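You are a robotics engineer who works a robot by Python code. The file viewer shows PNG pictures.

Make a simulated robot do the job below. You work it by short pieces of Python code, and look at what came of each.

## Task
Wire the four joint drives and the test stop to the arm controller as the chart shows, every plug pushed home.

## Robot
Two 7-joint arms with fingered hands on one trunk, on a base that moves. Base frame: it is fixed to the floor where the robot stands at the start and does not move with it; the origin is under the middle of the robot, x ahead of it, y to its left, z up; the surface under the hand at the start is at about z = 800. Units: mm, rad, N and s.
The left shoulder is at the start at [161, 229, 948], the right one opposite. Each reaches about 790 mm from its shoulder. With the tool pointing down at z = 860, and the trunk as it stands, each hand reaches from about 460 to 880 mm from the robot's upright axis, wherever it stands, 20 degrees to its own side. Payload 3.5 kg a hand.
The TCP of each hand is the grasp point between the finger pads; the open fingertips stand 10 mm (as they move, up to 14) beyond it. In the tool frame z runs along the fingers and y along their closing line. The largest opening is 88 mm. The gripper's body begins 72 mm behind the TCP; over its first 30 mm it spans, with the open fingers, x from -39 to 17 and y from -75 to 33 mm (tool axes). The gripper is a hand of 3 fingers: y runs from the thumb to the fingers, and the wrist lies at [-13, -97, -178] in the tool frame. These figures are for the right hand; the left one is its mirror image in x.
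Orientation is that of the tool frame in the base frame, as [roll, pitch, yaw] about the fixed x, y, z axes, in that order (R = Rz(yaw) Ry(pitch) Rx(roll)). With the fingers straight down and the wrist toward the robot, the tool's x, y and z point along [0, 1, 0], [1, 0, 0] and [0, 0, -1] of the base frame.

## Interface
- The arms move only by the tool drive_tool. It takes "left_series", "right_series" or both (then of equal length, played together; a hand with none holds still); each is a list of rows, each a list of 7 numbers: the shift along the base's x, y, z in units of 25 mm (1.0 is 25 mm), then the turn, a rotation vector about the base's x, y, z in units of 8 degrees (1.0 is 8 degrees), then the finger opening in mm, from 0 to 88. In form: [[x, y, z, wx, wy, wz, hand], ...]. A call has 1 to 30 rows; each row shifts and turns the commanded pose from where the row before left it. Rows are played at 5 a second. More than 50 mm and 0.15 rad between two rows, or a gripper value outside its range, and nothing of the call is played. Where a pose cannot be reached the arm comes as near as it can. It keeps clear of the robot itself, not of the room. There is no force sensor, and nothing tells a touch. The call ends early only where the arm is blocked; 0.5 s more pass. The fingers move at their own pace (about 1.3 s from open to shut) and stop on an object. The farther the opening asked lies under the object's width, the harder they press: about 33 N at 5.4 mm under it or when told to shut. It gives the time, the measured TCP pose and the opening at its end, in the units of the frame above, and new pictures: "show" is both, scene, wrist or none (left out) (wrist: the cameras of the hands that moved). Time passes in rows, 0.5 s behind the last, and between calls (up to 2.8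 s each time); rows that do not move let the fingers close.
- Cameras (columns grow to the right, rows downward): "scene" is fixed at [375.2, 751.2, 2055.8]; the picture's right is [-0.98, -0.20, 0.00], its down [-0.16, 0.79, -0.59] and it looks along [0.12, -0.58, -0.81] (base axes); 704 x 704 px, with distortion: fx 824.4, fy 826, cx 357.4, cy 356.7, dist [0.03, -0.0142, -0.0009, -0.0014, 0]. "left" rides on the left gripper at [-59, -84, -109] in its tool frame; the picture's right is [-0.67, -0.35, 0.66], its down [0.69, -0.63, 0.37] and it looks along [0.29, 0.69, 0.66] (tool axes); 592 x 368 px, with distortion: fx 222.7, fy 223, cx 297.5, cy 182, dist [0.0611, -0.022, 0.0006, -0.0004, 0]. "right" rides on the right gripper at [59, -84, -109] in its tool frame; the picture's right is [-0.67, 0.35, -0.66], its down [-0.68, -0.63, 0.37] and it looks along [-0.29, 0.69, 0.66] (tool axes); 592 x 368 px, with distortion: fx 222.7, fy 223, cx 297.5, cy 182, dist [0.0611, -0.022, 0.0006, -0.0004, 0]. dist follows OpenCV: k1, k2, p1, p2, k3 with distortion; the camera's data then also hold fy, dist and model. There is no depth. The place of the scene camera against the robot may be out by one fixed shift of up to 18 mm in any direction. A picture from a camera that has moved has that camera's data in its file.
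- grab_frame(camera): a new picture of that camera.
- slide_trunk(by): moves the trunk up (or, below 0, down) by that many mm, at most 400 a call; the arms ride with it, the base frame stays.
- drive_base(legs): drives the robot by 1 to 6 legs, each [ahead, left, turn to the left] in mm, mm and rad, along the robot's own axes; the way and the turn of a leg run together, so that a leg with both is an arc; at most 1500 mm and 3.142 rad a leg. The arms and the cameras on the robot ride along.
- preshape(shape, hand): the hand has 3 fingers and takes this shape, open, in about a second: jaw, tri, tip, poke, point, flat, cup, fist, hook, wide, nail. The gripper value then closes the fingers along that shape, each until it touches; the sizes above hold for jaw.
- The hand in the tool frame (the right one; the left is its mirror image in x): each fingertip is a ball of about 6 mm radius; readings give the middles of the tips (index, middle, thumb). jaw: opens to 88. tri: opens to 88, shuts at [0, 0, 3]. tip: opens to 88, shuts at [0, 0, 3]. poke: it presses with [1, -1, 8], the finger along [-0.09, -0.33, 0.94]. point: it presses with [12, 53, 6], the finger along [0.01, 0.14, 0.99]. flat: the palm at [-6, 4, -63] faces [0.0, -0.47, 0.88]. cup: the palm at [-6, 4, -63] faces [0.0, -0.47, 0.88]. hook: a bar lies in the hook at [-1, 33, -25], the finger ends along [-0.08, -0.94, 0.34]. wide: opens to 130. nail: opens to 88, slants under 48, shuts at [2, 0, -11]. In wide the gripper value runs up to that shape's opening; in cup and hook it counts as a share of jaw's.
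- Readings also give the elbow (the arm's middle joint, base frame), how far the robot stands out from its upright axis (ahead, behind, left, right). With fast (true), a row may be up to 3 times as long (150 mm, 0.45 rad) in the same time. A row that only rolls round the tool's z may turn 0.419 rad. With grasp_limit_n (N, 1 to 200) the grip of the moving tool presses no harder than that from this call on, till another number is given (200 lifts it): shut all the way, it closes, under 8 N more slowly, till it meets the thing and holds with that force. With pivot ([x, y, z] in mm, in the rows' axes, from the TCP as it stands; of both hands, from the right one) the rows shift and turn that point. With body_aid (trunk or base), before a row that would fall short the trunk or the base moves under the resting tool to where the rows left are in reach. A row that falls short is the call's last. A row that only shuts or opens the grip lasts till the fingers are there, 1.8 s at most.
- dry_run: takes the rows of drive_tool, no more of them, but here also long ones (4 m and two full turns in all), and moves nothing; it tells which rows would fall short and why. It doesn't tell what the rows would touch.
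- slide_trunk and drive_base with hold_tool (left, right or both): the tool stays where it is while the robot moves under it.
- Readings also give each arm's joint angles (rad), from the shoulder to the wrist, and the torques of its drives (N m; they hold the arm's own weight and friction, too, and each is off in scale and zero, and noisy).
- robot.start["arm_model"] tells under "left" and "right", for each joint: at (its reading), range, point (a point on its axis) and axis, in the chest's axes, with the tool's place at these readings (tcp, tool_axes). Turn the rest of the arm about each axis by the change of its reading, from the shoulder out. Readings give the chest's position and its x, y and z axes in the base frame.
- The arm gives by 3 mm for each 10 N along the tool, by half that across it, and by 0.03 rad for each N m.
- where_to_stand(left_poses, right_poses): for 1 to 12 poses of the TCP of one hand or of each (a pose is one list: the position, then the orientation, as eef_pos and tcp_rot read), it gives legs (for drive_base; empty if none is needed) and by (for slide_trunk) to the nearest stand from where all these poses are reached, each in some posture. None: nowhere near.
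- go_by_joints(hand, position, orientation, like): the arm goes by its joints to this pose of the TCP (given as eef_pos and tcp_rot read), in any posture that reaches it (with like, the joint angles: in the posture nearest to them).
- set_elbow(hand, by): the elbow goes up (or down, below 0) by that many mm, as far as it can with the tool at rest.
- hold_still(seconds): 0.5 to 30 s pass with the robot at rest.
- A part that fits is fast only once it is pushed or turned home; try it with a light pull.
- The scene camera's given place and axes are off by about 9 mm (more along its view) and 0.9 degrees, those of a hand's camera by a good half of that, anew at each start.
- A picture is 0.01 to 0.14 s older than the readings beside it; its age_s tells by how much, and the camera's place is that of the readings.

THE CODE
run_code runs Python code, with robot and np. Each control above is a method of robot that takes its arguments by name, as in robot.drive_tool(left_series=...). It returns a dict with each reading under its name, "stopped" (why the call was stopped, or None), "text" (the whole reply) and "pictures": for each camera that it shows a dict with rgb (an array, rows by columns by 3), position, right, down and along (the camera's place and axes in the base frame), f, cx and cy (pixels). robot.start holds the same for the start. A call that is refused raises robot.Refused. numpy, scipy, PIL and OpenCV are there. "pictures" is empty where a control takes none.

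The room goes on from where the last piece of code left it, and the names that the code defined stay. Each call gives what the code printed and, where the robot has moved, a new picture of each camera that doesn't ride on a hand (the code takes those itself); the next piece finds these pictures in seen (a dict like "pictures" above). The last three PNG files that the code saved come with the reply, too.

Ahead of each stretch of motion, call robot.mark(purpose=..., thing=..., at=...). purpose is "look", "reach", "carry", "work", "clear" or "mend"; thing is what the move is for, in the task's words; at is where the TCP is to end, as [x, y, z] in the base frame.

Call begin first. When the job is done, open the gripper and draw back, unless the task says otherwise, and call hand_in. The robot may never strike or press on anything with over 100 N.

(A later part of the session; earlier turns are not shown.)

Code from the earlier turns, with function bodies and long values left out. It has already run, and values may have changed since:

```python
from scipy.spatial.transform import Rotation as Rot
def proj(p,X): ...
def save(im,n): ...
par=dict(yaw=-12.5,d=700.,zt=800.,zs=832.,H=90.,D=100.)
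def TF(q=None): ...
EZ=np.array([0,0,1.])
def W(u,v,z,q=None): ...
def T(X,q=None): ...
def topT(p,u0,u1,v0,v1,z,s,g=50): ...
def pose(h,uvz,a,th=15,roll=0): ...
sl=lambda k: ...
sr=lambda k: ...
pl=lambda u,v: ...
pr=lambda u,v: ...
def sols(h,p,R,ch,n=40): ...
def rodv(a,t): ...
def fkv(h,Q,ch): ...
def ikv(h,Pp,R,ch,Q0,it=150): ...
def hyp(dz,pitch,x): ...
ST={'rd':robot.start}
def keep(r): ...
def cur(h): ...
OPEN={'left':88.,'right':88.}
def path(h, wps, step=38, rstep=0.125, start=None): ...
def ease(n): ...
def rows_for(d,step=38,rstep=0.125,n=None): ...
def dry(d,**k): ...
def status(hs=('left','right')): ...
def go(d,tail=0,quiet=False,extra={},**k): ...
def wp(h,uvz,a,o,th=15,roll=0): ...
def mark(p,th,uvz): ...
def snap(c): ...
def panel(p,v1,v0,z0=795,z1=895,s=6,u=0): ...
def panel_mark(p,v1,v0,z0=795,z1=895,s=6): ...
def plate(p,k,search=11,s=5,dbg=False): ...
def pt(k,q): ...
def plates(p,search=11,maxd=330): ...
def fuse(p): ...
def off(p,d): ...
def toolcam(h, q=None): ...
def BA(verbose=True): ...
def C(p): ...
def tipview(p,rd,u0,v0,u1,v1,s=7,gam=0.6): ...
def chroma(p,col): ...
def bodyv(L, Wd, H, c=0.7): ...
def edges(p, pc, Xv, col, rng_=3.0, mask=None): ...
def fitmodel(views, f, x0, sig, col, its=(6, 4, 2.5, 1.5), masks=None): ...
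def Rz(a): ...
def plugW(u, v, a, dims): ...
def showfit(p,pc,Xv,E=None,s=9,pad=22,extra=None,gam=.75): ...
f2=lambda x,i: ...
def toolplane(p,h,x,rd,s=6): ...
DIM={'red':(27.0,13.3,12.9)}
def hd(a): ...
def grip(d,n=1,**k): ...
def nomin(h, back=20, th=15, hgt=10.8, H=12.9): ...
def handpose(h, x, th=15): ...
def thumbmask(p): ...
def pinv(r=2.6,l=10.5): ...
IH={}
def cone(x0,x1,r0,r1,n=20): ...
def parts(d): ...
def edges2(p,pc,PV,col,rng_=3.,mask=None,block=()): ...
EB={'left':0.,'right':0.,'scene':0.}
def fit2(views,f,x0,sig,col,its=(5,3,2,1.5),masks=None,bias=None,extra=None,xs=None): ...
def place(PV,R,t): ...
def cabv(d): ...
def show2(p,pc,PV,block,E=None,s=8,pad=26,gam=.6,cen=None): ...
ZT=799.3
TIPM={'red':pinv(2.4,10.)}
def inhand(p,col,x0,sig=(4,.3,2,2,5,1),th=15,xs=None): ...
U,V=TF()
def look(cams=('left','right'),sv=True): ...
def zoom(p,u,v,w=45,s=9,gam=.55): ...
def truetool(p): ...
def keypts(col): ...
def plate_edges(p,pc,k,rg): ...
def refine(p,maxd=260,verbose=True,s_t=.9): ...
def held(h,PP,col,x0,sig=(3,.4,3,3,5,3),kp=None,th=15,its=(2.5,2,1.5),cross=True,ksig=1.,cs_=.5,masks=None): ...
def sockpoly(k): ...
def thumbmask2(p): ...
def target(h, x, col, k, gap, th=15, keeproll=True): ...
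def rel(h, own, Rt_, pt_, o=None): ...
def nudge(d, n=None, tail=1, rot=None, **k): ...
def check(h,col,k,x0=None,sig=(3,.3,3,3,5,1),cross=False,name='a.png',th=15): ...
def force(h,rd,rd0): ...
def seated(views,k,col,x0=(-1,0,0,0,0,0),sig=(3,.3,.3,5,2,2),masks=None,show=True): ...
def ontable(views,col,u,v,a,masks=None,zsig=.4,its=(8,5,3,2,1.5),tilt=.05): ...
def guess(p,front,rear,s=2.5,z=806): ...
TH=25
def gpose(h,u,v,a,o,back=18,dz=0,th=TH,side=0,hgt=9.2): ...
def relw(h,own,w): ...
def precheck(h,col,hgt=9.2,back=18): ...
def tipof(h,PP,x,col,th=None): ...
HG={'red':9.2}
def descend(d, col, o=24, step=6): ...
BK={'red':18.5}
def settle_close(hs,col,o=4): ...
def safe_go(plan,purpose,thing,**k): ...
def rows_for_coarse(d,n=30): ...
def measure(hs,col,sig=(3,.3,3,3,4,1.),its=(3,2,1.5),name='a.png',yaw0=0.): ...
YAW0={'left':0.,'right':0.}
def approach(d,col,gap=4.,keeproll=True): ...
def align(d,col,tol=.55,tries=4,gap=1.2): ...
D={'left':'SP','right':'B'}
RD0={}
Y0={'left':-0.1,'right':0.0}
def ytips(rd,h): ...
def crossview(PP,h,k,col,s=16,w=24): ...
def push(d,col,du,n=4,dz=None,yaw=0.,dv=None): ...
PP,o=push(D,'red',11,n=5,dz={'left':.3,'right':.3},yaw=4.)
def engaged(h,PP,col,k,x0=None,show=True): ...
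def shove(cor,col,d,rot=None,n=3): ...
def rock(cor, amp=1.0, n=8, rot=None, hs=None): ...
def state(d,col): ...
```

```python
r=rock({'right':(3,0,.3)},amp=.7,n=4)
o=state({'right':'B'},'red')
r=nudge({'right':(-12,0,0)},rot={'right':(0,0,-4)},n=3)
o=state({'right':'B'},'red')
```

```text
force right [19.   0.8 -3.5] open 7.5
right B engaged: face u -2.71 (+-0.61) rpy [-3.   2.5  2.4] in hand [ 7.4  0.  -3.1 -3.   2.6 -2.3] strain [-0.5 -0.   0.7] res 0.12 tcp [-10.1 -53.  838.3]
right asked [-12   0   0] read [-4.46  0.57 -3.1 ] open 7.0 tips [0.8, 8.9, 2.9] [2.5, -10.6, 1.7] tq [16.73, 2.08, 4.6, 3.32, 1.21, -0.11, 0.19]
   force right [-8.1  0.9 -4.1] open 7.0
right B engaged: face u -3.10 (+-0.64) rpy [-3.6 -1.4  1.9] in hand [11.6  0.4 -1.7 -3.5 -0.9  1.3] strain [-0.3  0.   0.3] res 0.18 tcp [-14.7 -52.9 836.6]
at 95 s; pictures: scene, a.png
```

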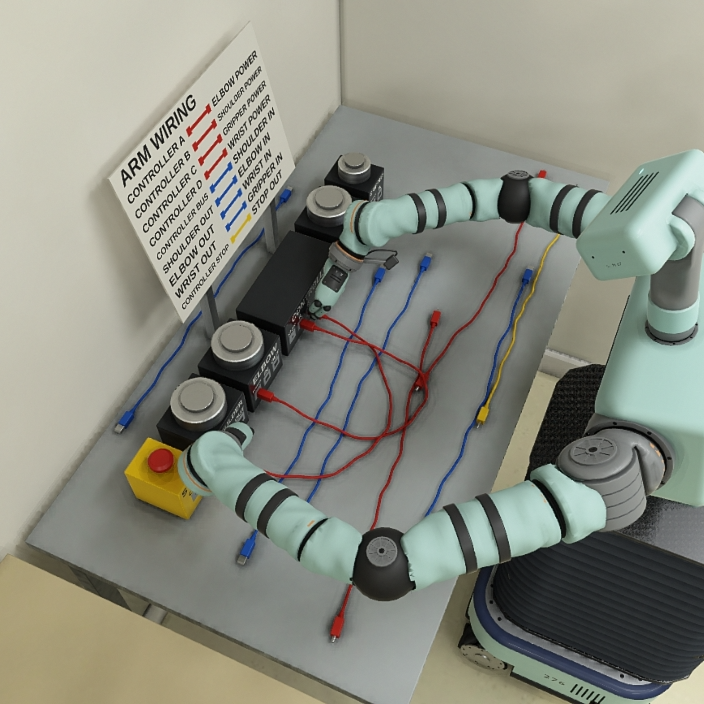

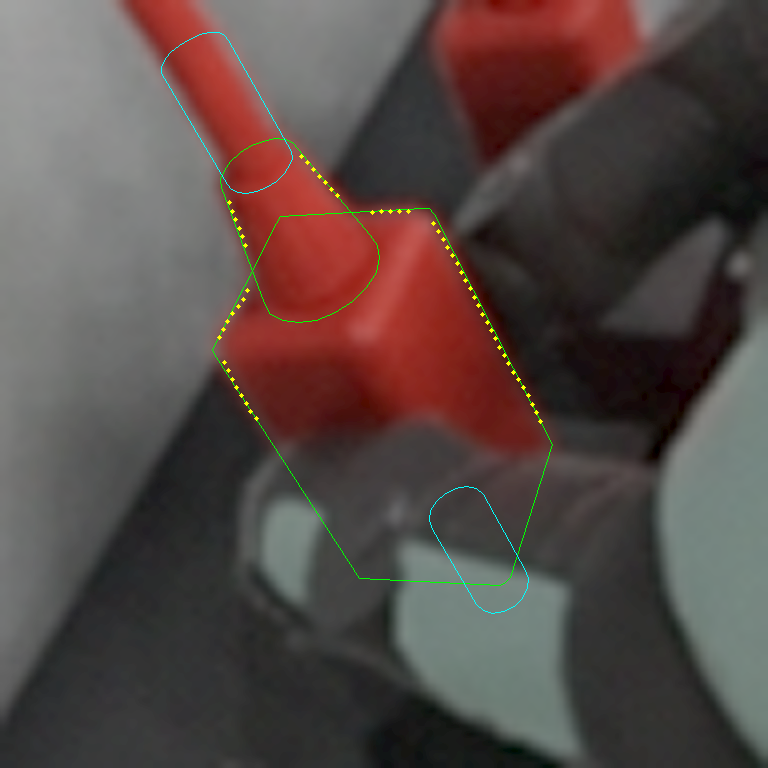

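```python
mark('clear','red plugs in SHOULDER POWER and CONTROLLER B',(-35,281,872))
r=grip({'left':22,'right':20})
r=go({'left':[wp('left',(-25,281,856),U,22,TH),wp('left',(-42,283,874),U,24,TH)],'right':[wp('right',(-22,-54,856),U,20,TH),wp('right',(-42,-66,876),hd(-10),24,TH)]},step=12)
P27=look(sv=False)
for p in P27.values(): refine(p)
x,a=seated([P27['right']],'B','red',masks=[thumbmask2(P27['right'])]); x,b=seated([P27['right']],'A','red'); x,c=seated([P27['left']],'SP','red',masks=[thumbmask2(P27['left'])]); x,d=seated([P27['left']],'EP','red')
save(np.vstack([np.hstack([a,b]),np.hstack([c,d])]),'a.png')
```

```text
left 23.1 [[-0.1, 16.8, 3.5], [7.1, -2.3, -40.9], [0.3, -18.4, 1.9]] [-18.6 279.  837.4]
right 20.1 [[0.2, 16.3, 3.4], [-7.2, -4.5, -42.2], [-0.5, -16.6, 2.0]] [-14.4 -52.8 836.6]
left T [-42.5 283.3 874.3] open 22.3 elbow [-388.  453. 1051.] q [ 1.28  1.27 -0.98  1.35  2.41 -1.16 -1.22]
right T [-45.3 -66.1 874.6] open 26.2 elbow [-304. -379. 1010.] q [ 1.4   0.78 -0.95  1.57  1.54 -1.13 -0.19]
  err left [-0.5  0.3  0.3] [ 0.2  0.1 -0. ]
  err right [-3.3 -0.1 -1.4] [-0.2 -0.3 -0.2]
left refined [ 1.22 -0.56 -0.67] [ 0.03  0.   -0.04] n 110 / 115 ['SI', 'SO', 'SP', 'STOP'] res 0.14
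right refined [0.35 0.18 0.22] [ 0.15  0.   -0.15] n 171 / 174 ['A', 'B', 'C', 'CS', 'D'] res 0.08
B seated: front face u -2.33 +-0.42 [-0.3  0.2 -5.1 -3.8 -1. ] res 0.2 [66]
A seated: front face u -1.97 +-0.45 [-0.   0.3 -1.   1.5 -3. ] res 0.28 [57]
SP seated: front face u -2.27 +-0.57 [ 0.   0.   6.6 -0.6 -2.5] res 0.18 [35]
EP seated: front face u -1.01 +-0.37 [ 0.1 -0.1 -0.6 -0.3 -0.4] res 0.18 [48]
at 98 s; pictures: scene, a.png
```

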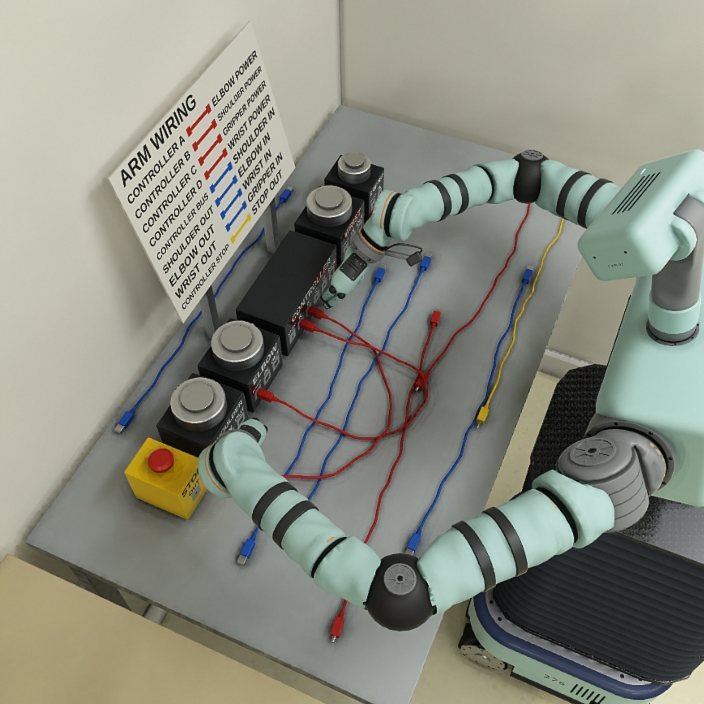

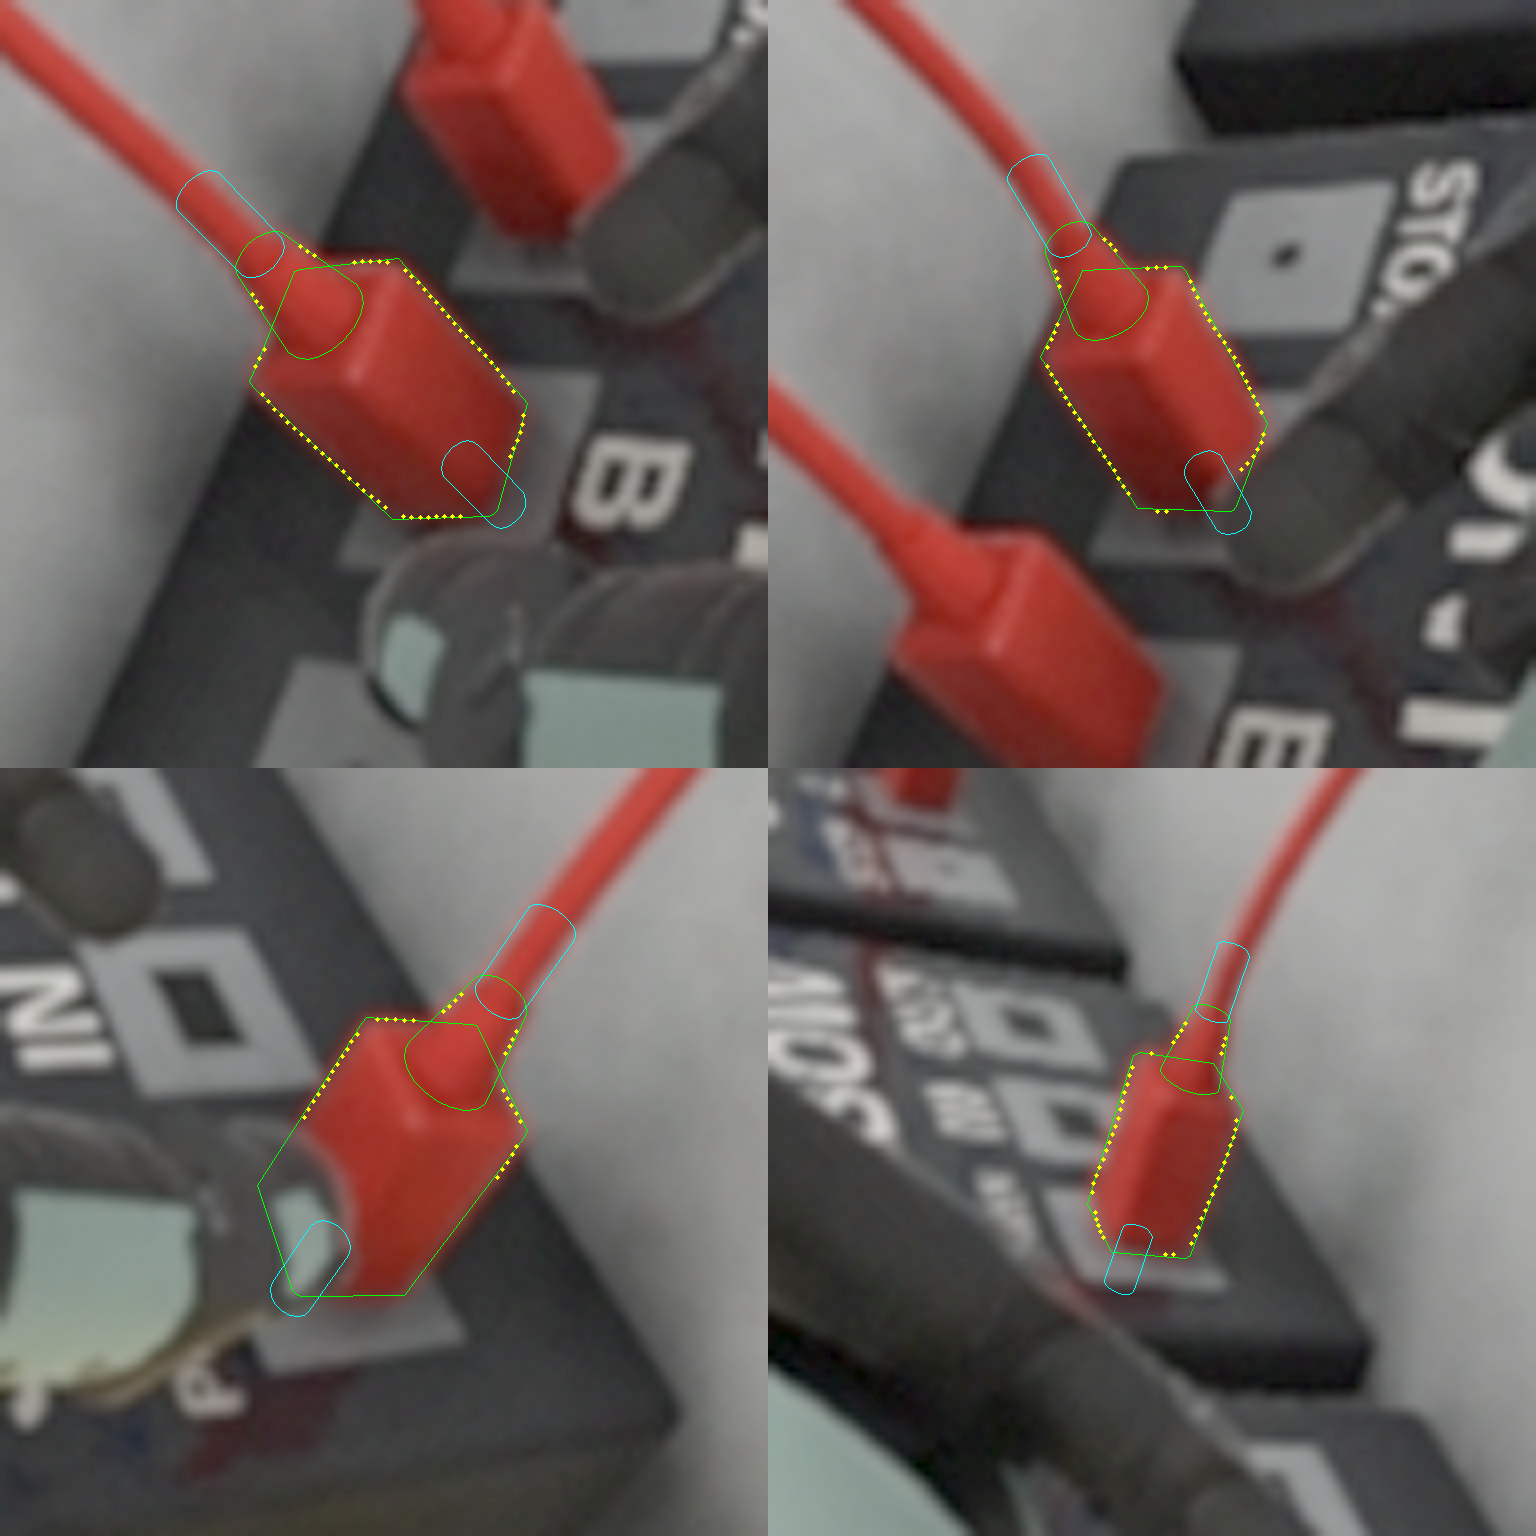

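```python
import inspect
print(DIM,HG,BK,TH,Y0,{k:np.array(v).shape for k,v in TIPM.items()}, IH)
```

```text
{'red': (27.3, 13.6, 13.5, 10.5, 4.48, 2.86)} {'red': 11.4} {'red': 18.5} 25 {'left': -0.1, 'right': 0.0} {'red': (32, 3)} {'left': array([18.47, -0.58, -1.89,  7.37, -5.13, -2.14]), 'right': array([11.58,  0.42, -1.73, -3.53, -0.92,  1.31])}
at 98 s; pictures: none, as the robot has not moved
```

```python
print(EB,YAW0)
PP=look(('left','right','scene'))
save(topT(C(PP['scene']),-450,240,-700,560,803,1.25),'top.png')
status()
```

```text
{'left': -0.25, 'right': -0.25, 'scene': 0.0} {'left': 0.0, 'right': 0.0}
left T [-42.5 283.3 874.3] open 22.3 elbow [-388.  453. 1051.] q [ 1.28  1.27 -0.98  1.35  2.41 -1.16 -1.22]
right T [-45.3 -66.1 874.6] open 26.2 elbow [-304. -379. 1010.] q [ 1.4   0.78 -0.95  1.57  1.54 -1.13 -0.19]
at 98 s; pictures: left.png, right.png, top.png
```

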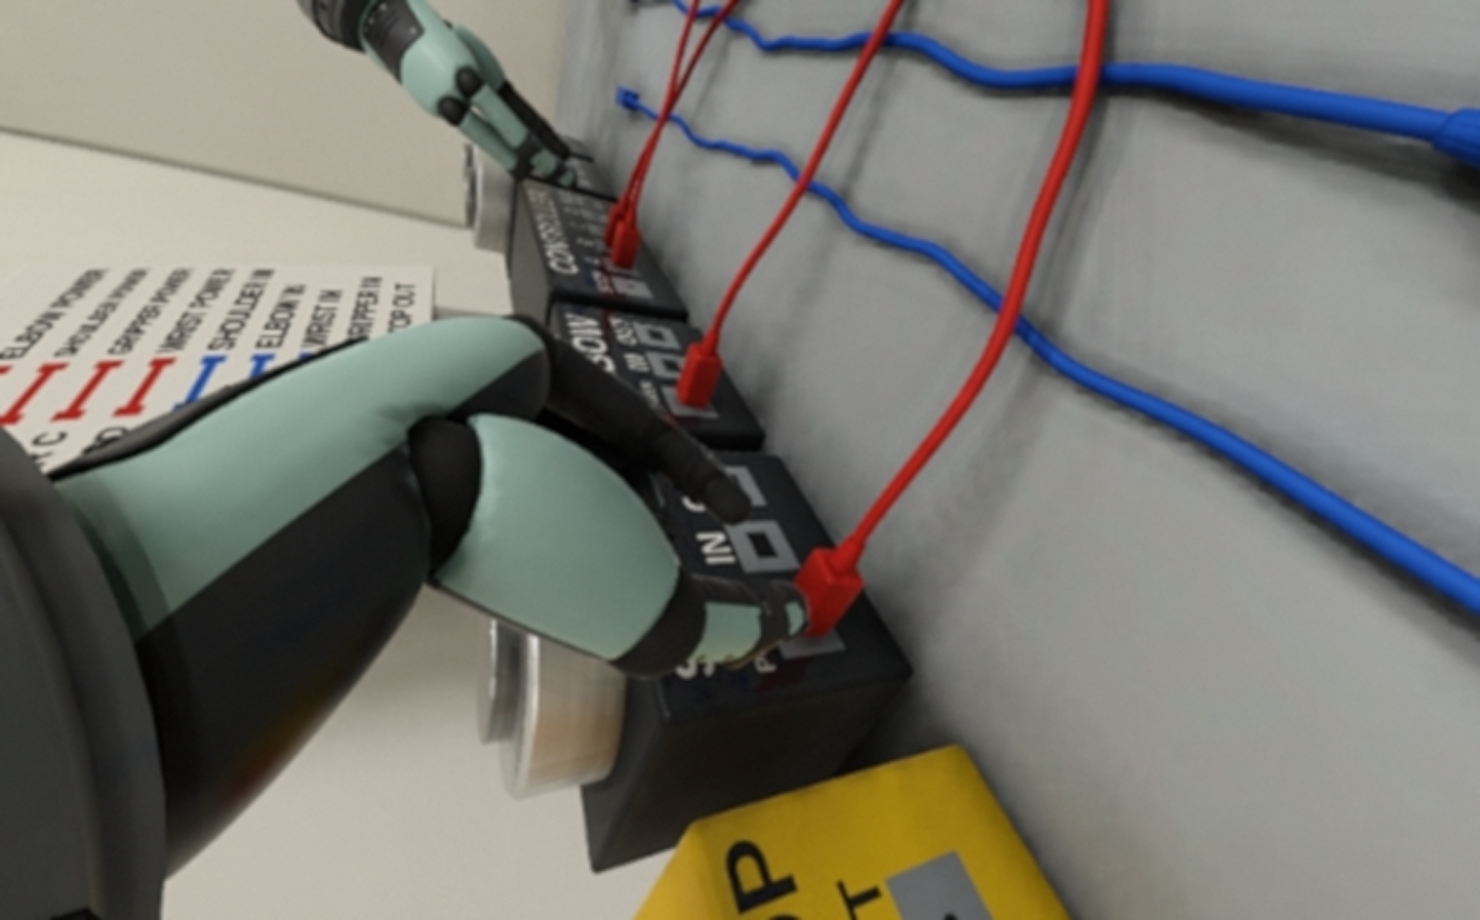

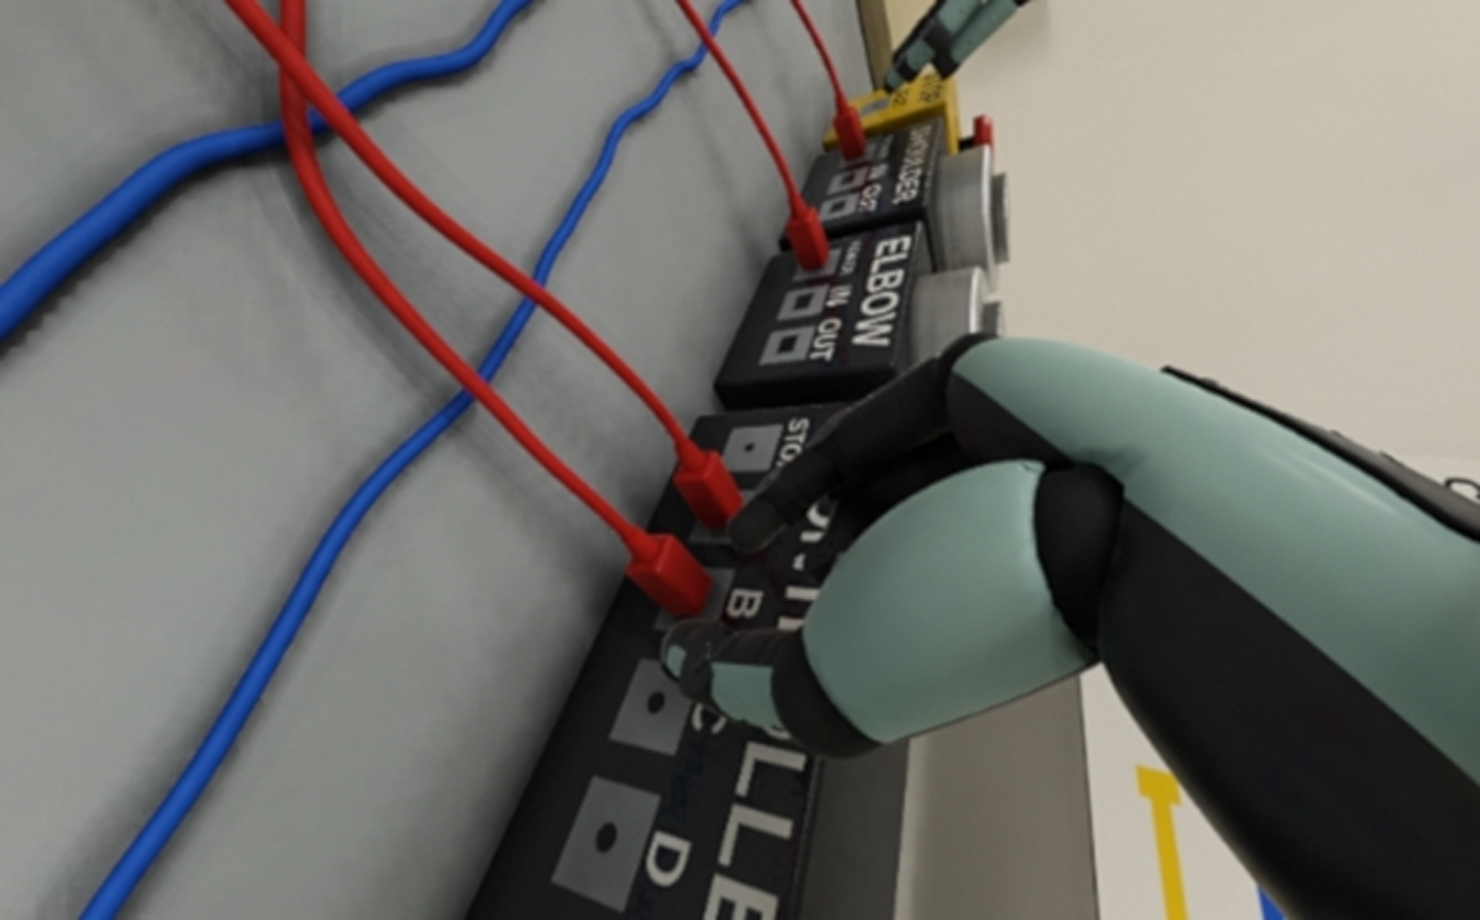

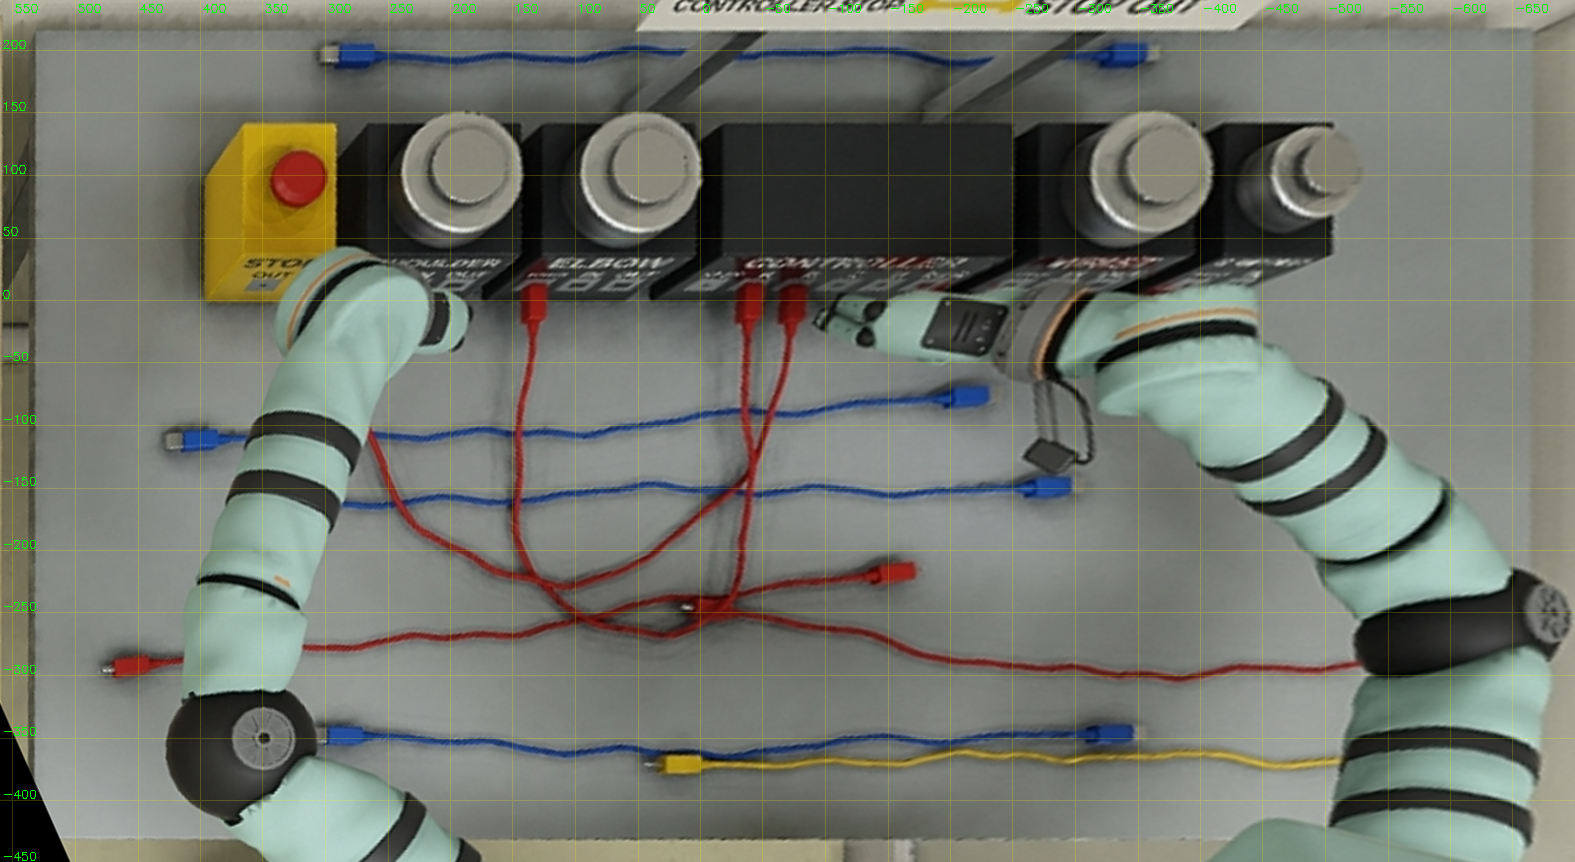

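```python
S0=PP['scene']; P28=PP
im=topT(C(S0),-200,-40,-340,-160,805,5,g=20); save(im,'top.png')
plan={'left':[wp('left',(-95,302,884),hd(35),24,TH),gpose('left',-165,354,90,24,back=18,dz=36,hgt=11)],
      'right':[wp('right',(-98,-165,884),hd(-48),24,TH),gpose('right',-151,-290,-90,24,back=18,dz=36,hgt=11)]}
r=safe_go(plan,'reach','blue cable, both plugs')
if r: PP=look()
```

```text
left T [-167.   335.7  845.8] open 22.3 elbow [-442.  489. 1092.] q [ 1.29  1.53 -1.22  2.21  1.19 -1.6   1.53]
right T [-149.9 -273.2  846.1] open 26.2 elbow [-366. -474. 1036.] q [ 1.31  1.17 -1.11  2.14  1.36 -2.03  1.78]
  err left [-2.  -0.3 -0.5] [ 0.1 -0.3  0.2]
  err right [ 1.1 -1.2 -0.2] [ 0.4 -0.1  0. ]
at 101 s; pictures: scene, top.png, left.png, right.png
```

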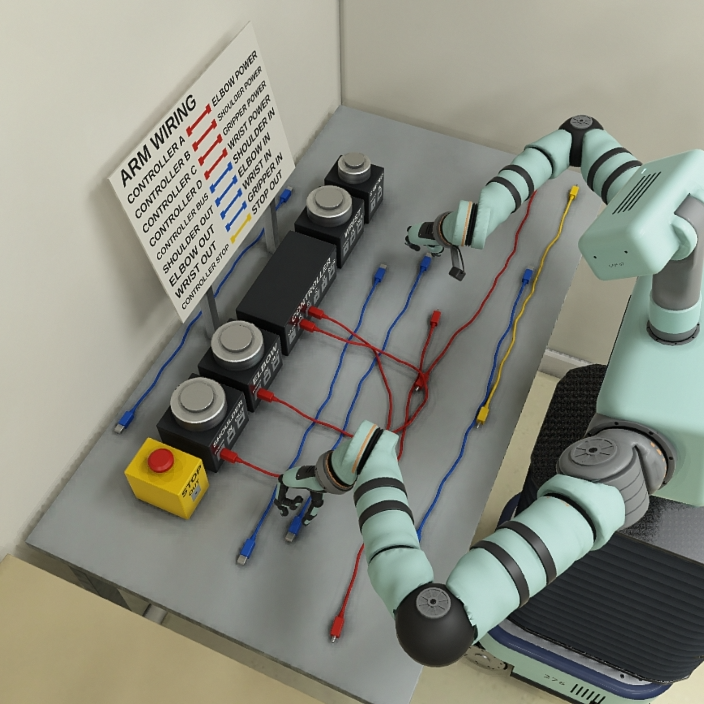

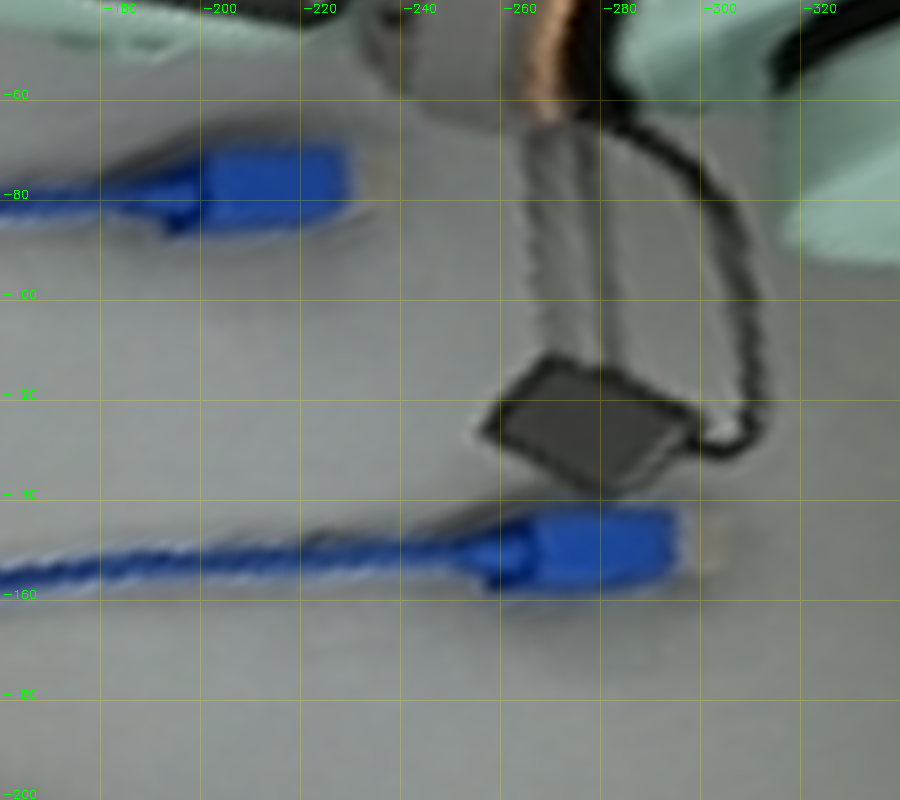

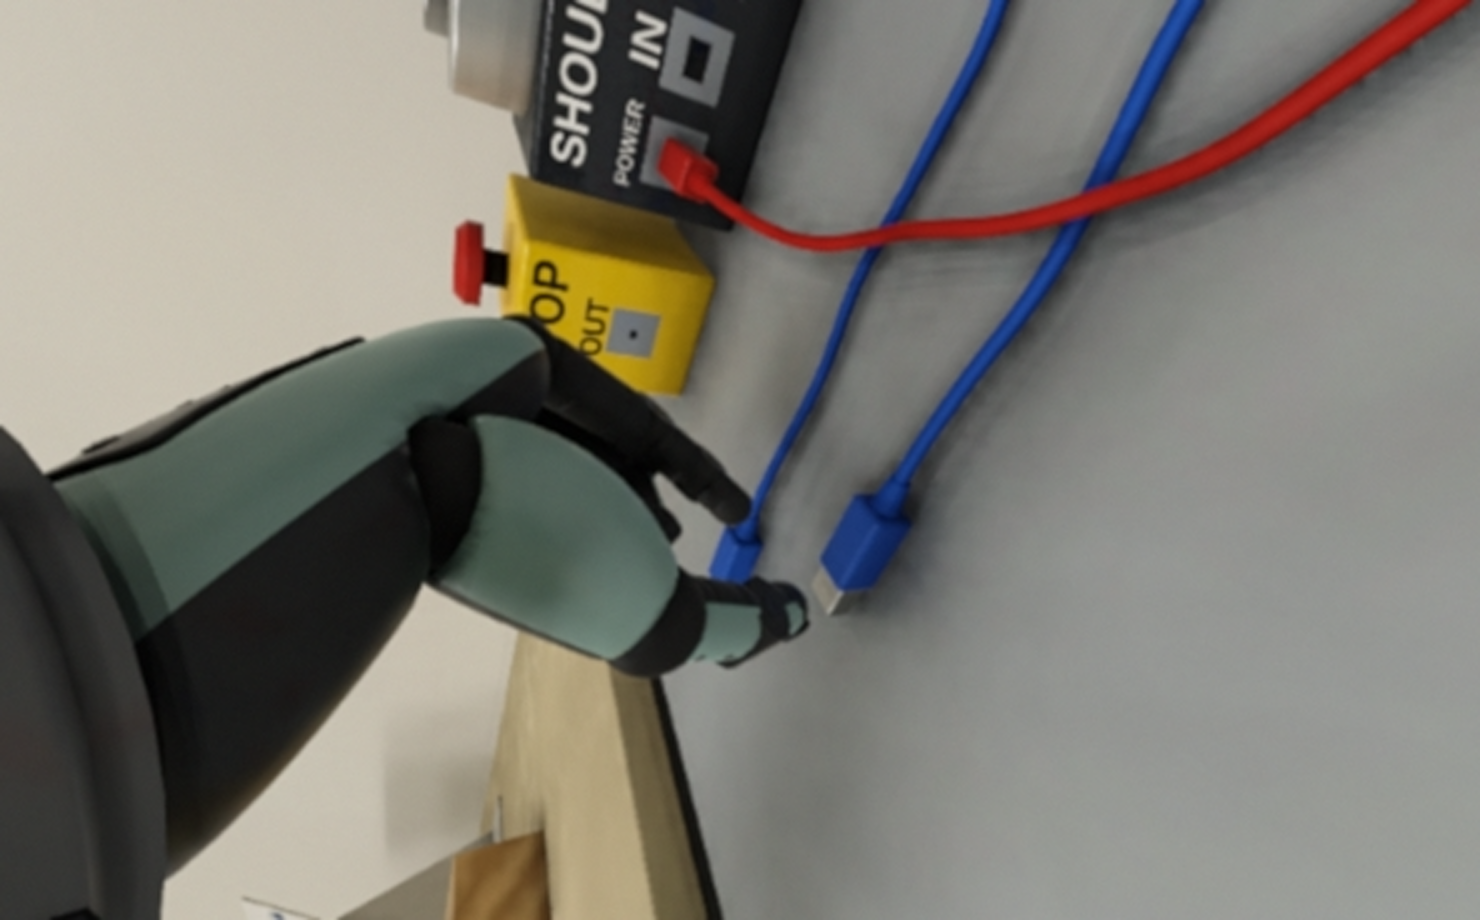

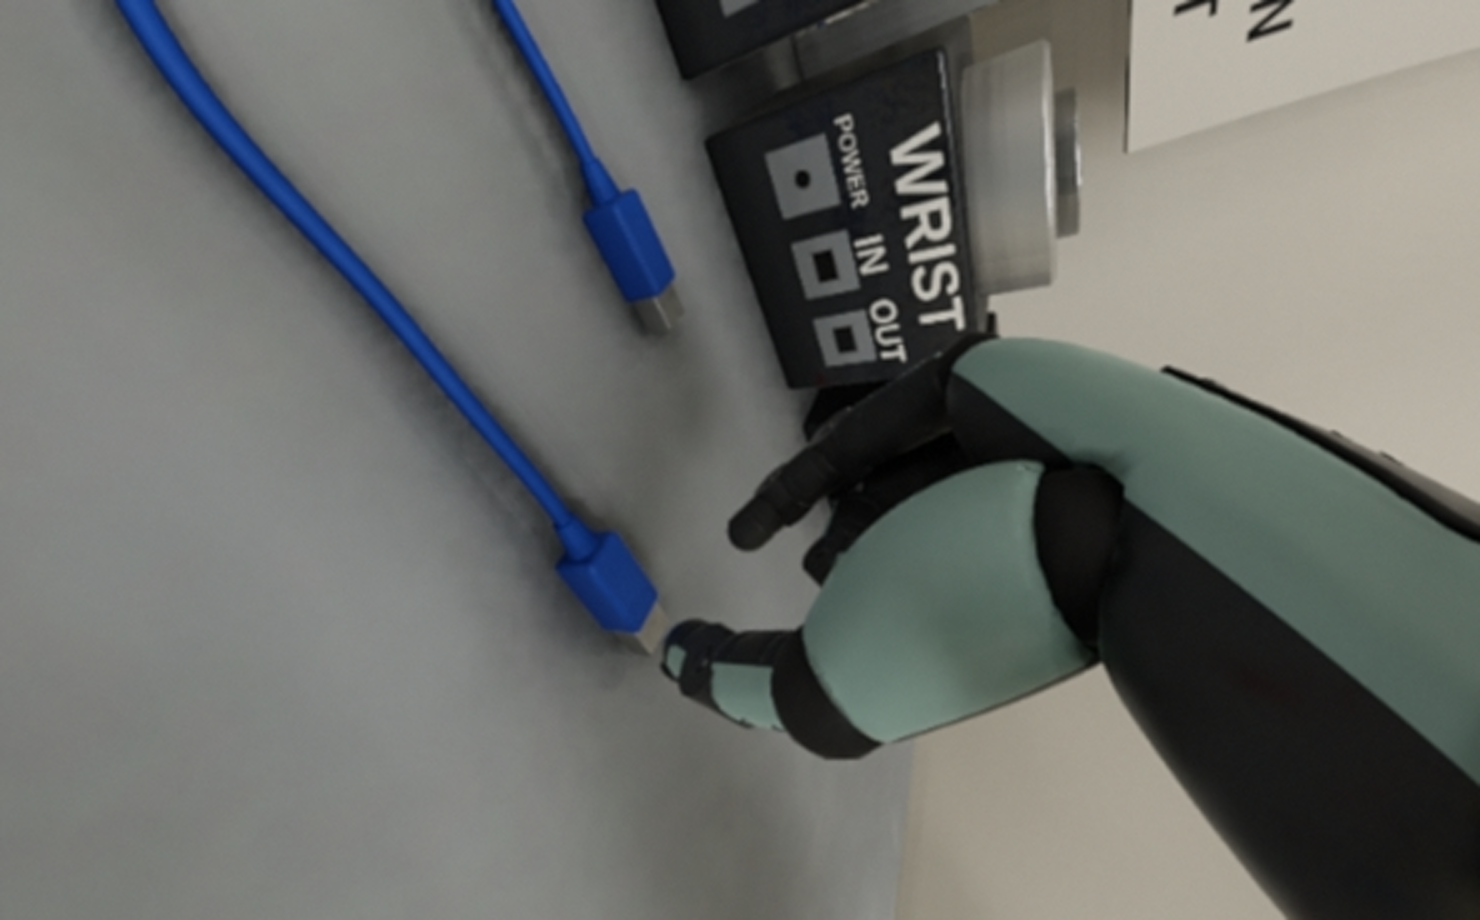

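```python
P29=PP
for h in PP: refine(PP[h])
g=[guess(PP['left'],(845,575),(880,512),z=805),guess(PP['right'],(632,608),(587,556),z=805),guess(PP['right'],(650,287),(612,210),z=805)]
print(np.round(g,1))
def boxv(w,h,l): return np.array([[x,sy*w/2,sz*h/2] for x in (0,l) for sy in (-1,1) for sz in (-1,1)])
TIPM['blue']=boxv(12,7,12)
vw=[PP['left'],PP['right'],PP['right']]
def fb(x,i):
    d=x[9:15]; R=Rz(x[3*i+2]+par['yaw']); t=W(x[3*i],x[3*i+1],ZT+d[2]/2)
    return C(vw[i]),place(parts(d),R,t),place([cabv(d),TIPM['blue']],R,t)
x0=np.r_[np.ravel(g),28,15,12,10.5,4.5,2.9]
x,E,e,sd=fit2(vw,fb,x0,[5,5,10]*3+[3,3,3,2,1,.5],'blue',its=(6,4,3,2,1.5))
print(x.round(2),sd.round(2),e)
XB=x
save(np.hstack([show2(p,*fb(x,i),E[i],s=7,pad=18) for i,p in enumerate(vw)]),'a.png')
cs=[proj(C(vw[i]),fb(x,i)[2][1]).mean(0) for i in range(3)]
save(np.hstack([zoom(vw[i],*cs[i],w=20,s=14,gam=.8) for i in range(3)]),'b.png')
```

```text
left no plates
right refined [-0.23 -0.15 -0.44] [0.   0.04 0.  ] n 119 / 124 ['WI', 'WP'] res 0.11
[[-165.8  351.1   93.6]
 [-149.1 -290.5  -85.1]
 [ -76.3 -223.2  -87. ]]
[-165.39  350.48   91.75 -150.5  -289.68  -88.87  -77.39 -223.07  -87.16   27.06   13.87   12.99   10.34    4.36    2.84] [0.13 0.34 0.3  0.11 0.37 0.25 0.17 0.37 0.33 0.35 0.16 0.16 1.73 0.14 0.26] 0.0835212440143664
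at 101 s; pictures: a.png, b.png
```

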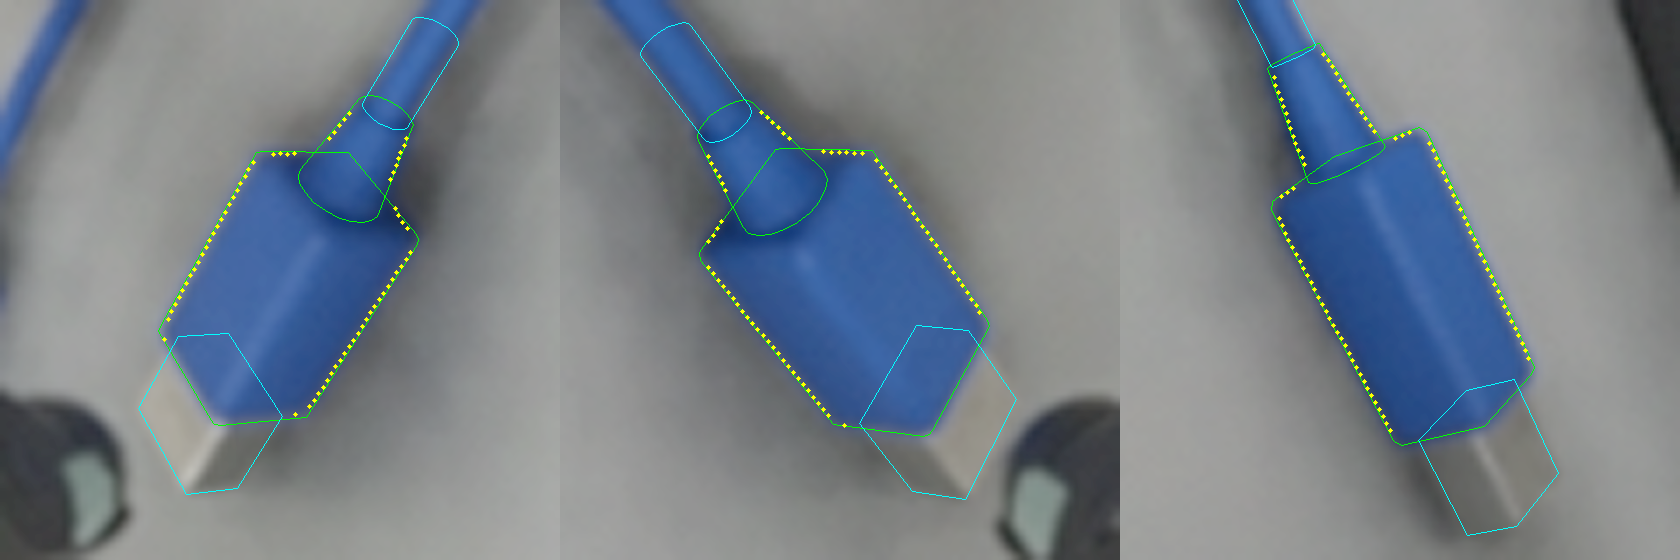

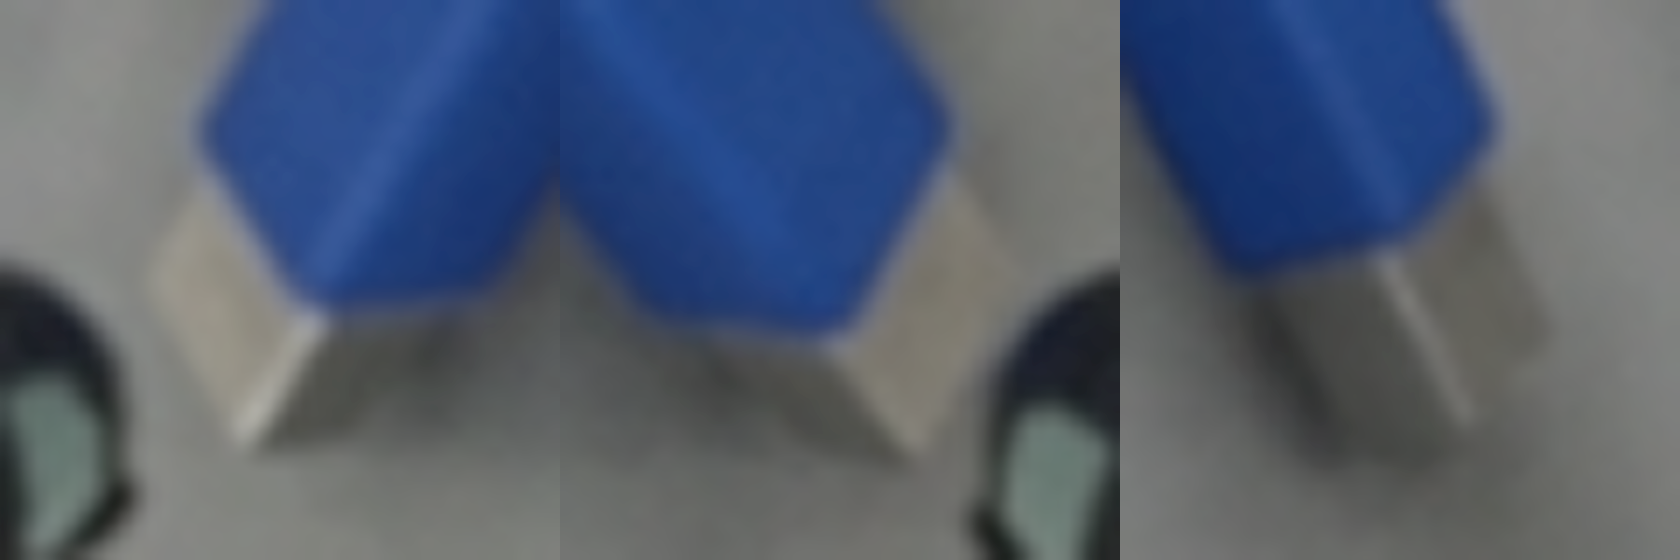

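```python
DIM['blue']=(27.1,13.9,13.05,10.4,4.4,2.85); HG['blue']=11.4; BK['blue']=18.5
mark('reach','blue cable, both plugs',(-165,332,811))
descend({'left':(PP['left'],XB[0:3]),'right':(PP['right'],XB[3:6])},'blue')
settle_close(('left','right'),'blue')
PP=look(sv=False)
save(np.hstack([zoom(PP['left'],310,220,50,8),zoom(PP['right'],280,230,50,8)]),'b.png')
```

```text
left T [-163.8  333.8  811.4] open 22.3 elbow [-430.  484. 1069.] q [ 1.23  1.46 -1.25  2.16  1.1  -1.6   1.59]
right T [-150.3 -271.7  813. ] open 26.2 elbow [-369. -470. 1016.] q [ 1.24  1.13 -1.15  2.12  1.24 -1.98  1.76]
  err left [1.3 1.  1.3] [ 0.1 -0.  -0.4]
  err right [0.4 0.3 1.8] [-0.1  0.1 -0.2]
left held [18.49  0.56 -4.98 -0.    0.05  0.73  0.    0.    0.   -0.18 -0.25] sd [0.53 0.49 0.38 0.3  0.3  0.58] res 0.16 [46] | tip [-165.9   363.29  806.03] rpy [ 0.1 -0.2 92.2]
   tcp z 810.91
   off [-0.   0.6 -0.1] yaw 0.7
right held [19.1   0.93 -6.76  0.01  0.   -0.16  0.    0.    0.    0.07 -0.25] sd [0.5  0.39 0.38 0.3  0.29 0.47] res 0.18 [67] | tip [-149.61 -302.29  806.21] rpy [ -0.   -0.1 -89.2]
   tcp z 812.9
   off [ 0.6  0.9 -1.9] yaw -0.2
right asked [ 0.54 -0.19 -1.49] read [ 0.36 -0.22 -1.8 ] open 26.2 tips [-0.2, 17.8, 2.6] [-0.3, -18.8, 2.0] tq [14.51, 6.48, 7.31, 1.04, -0.55, -0.21, 0.03]
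left 8.5 [[0.3, 9.6, 2.9], [7.1, -3.0, -43.7], [-0.4, -7.9, 2.5]] [-163.9  333.6  811.5]
right 12.2 [[1.5, 10.1, 3.3], [-7.1, -2.5, -42.1], [0.0, -9.4, 1.8]] [-149.9 -272.2  810.9]
at 105 s; pictures: scene, a.png, b.png
```

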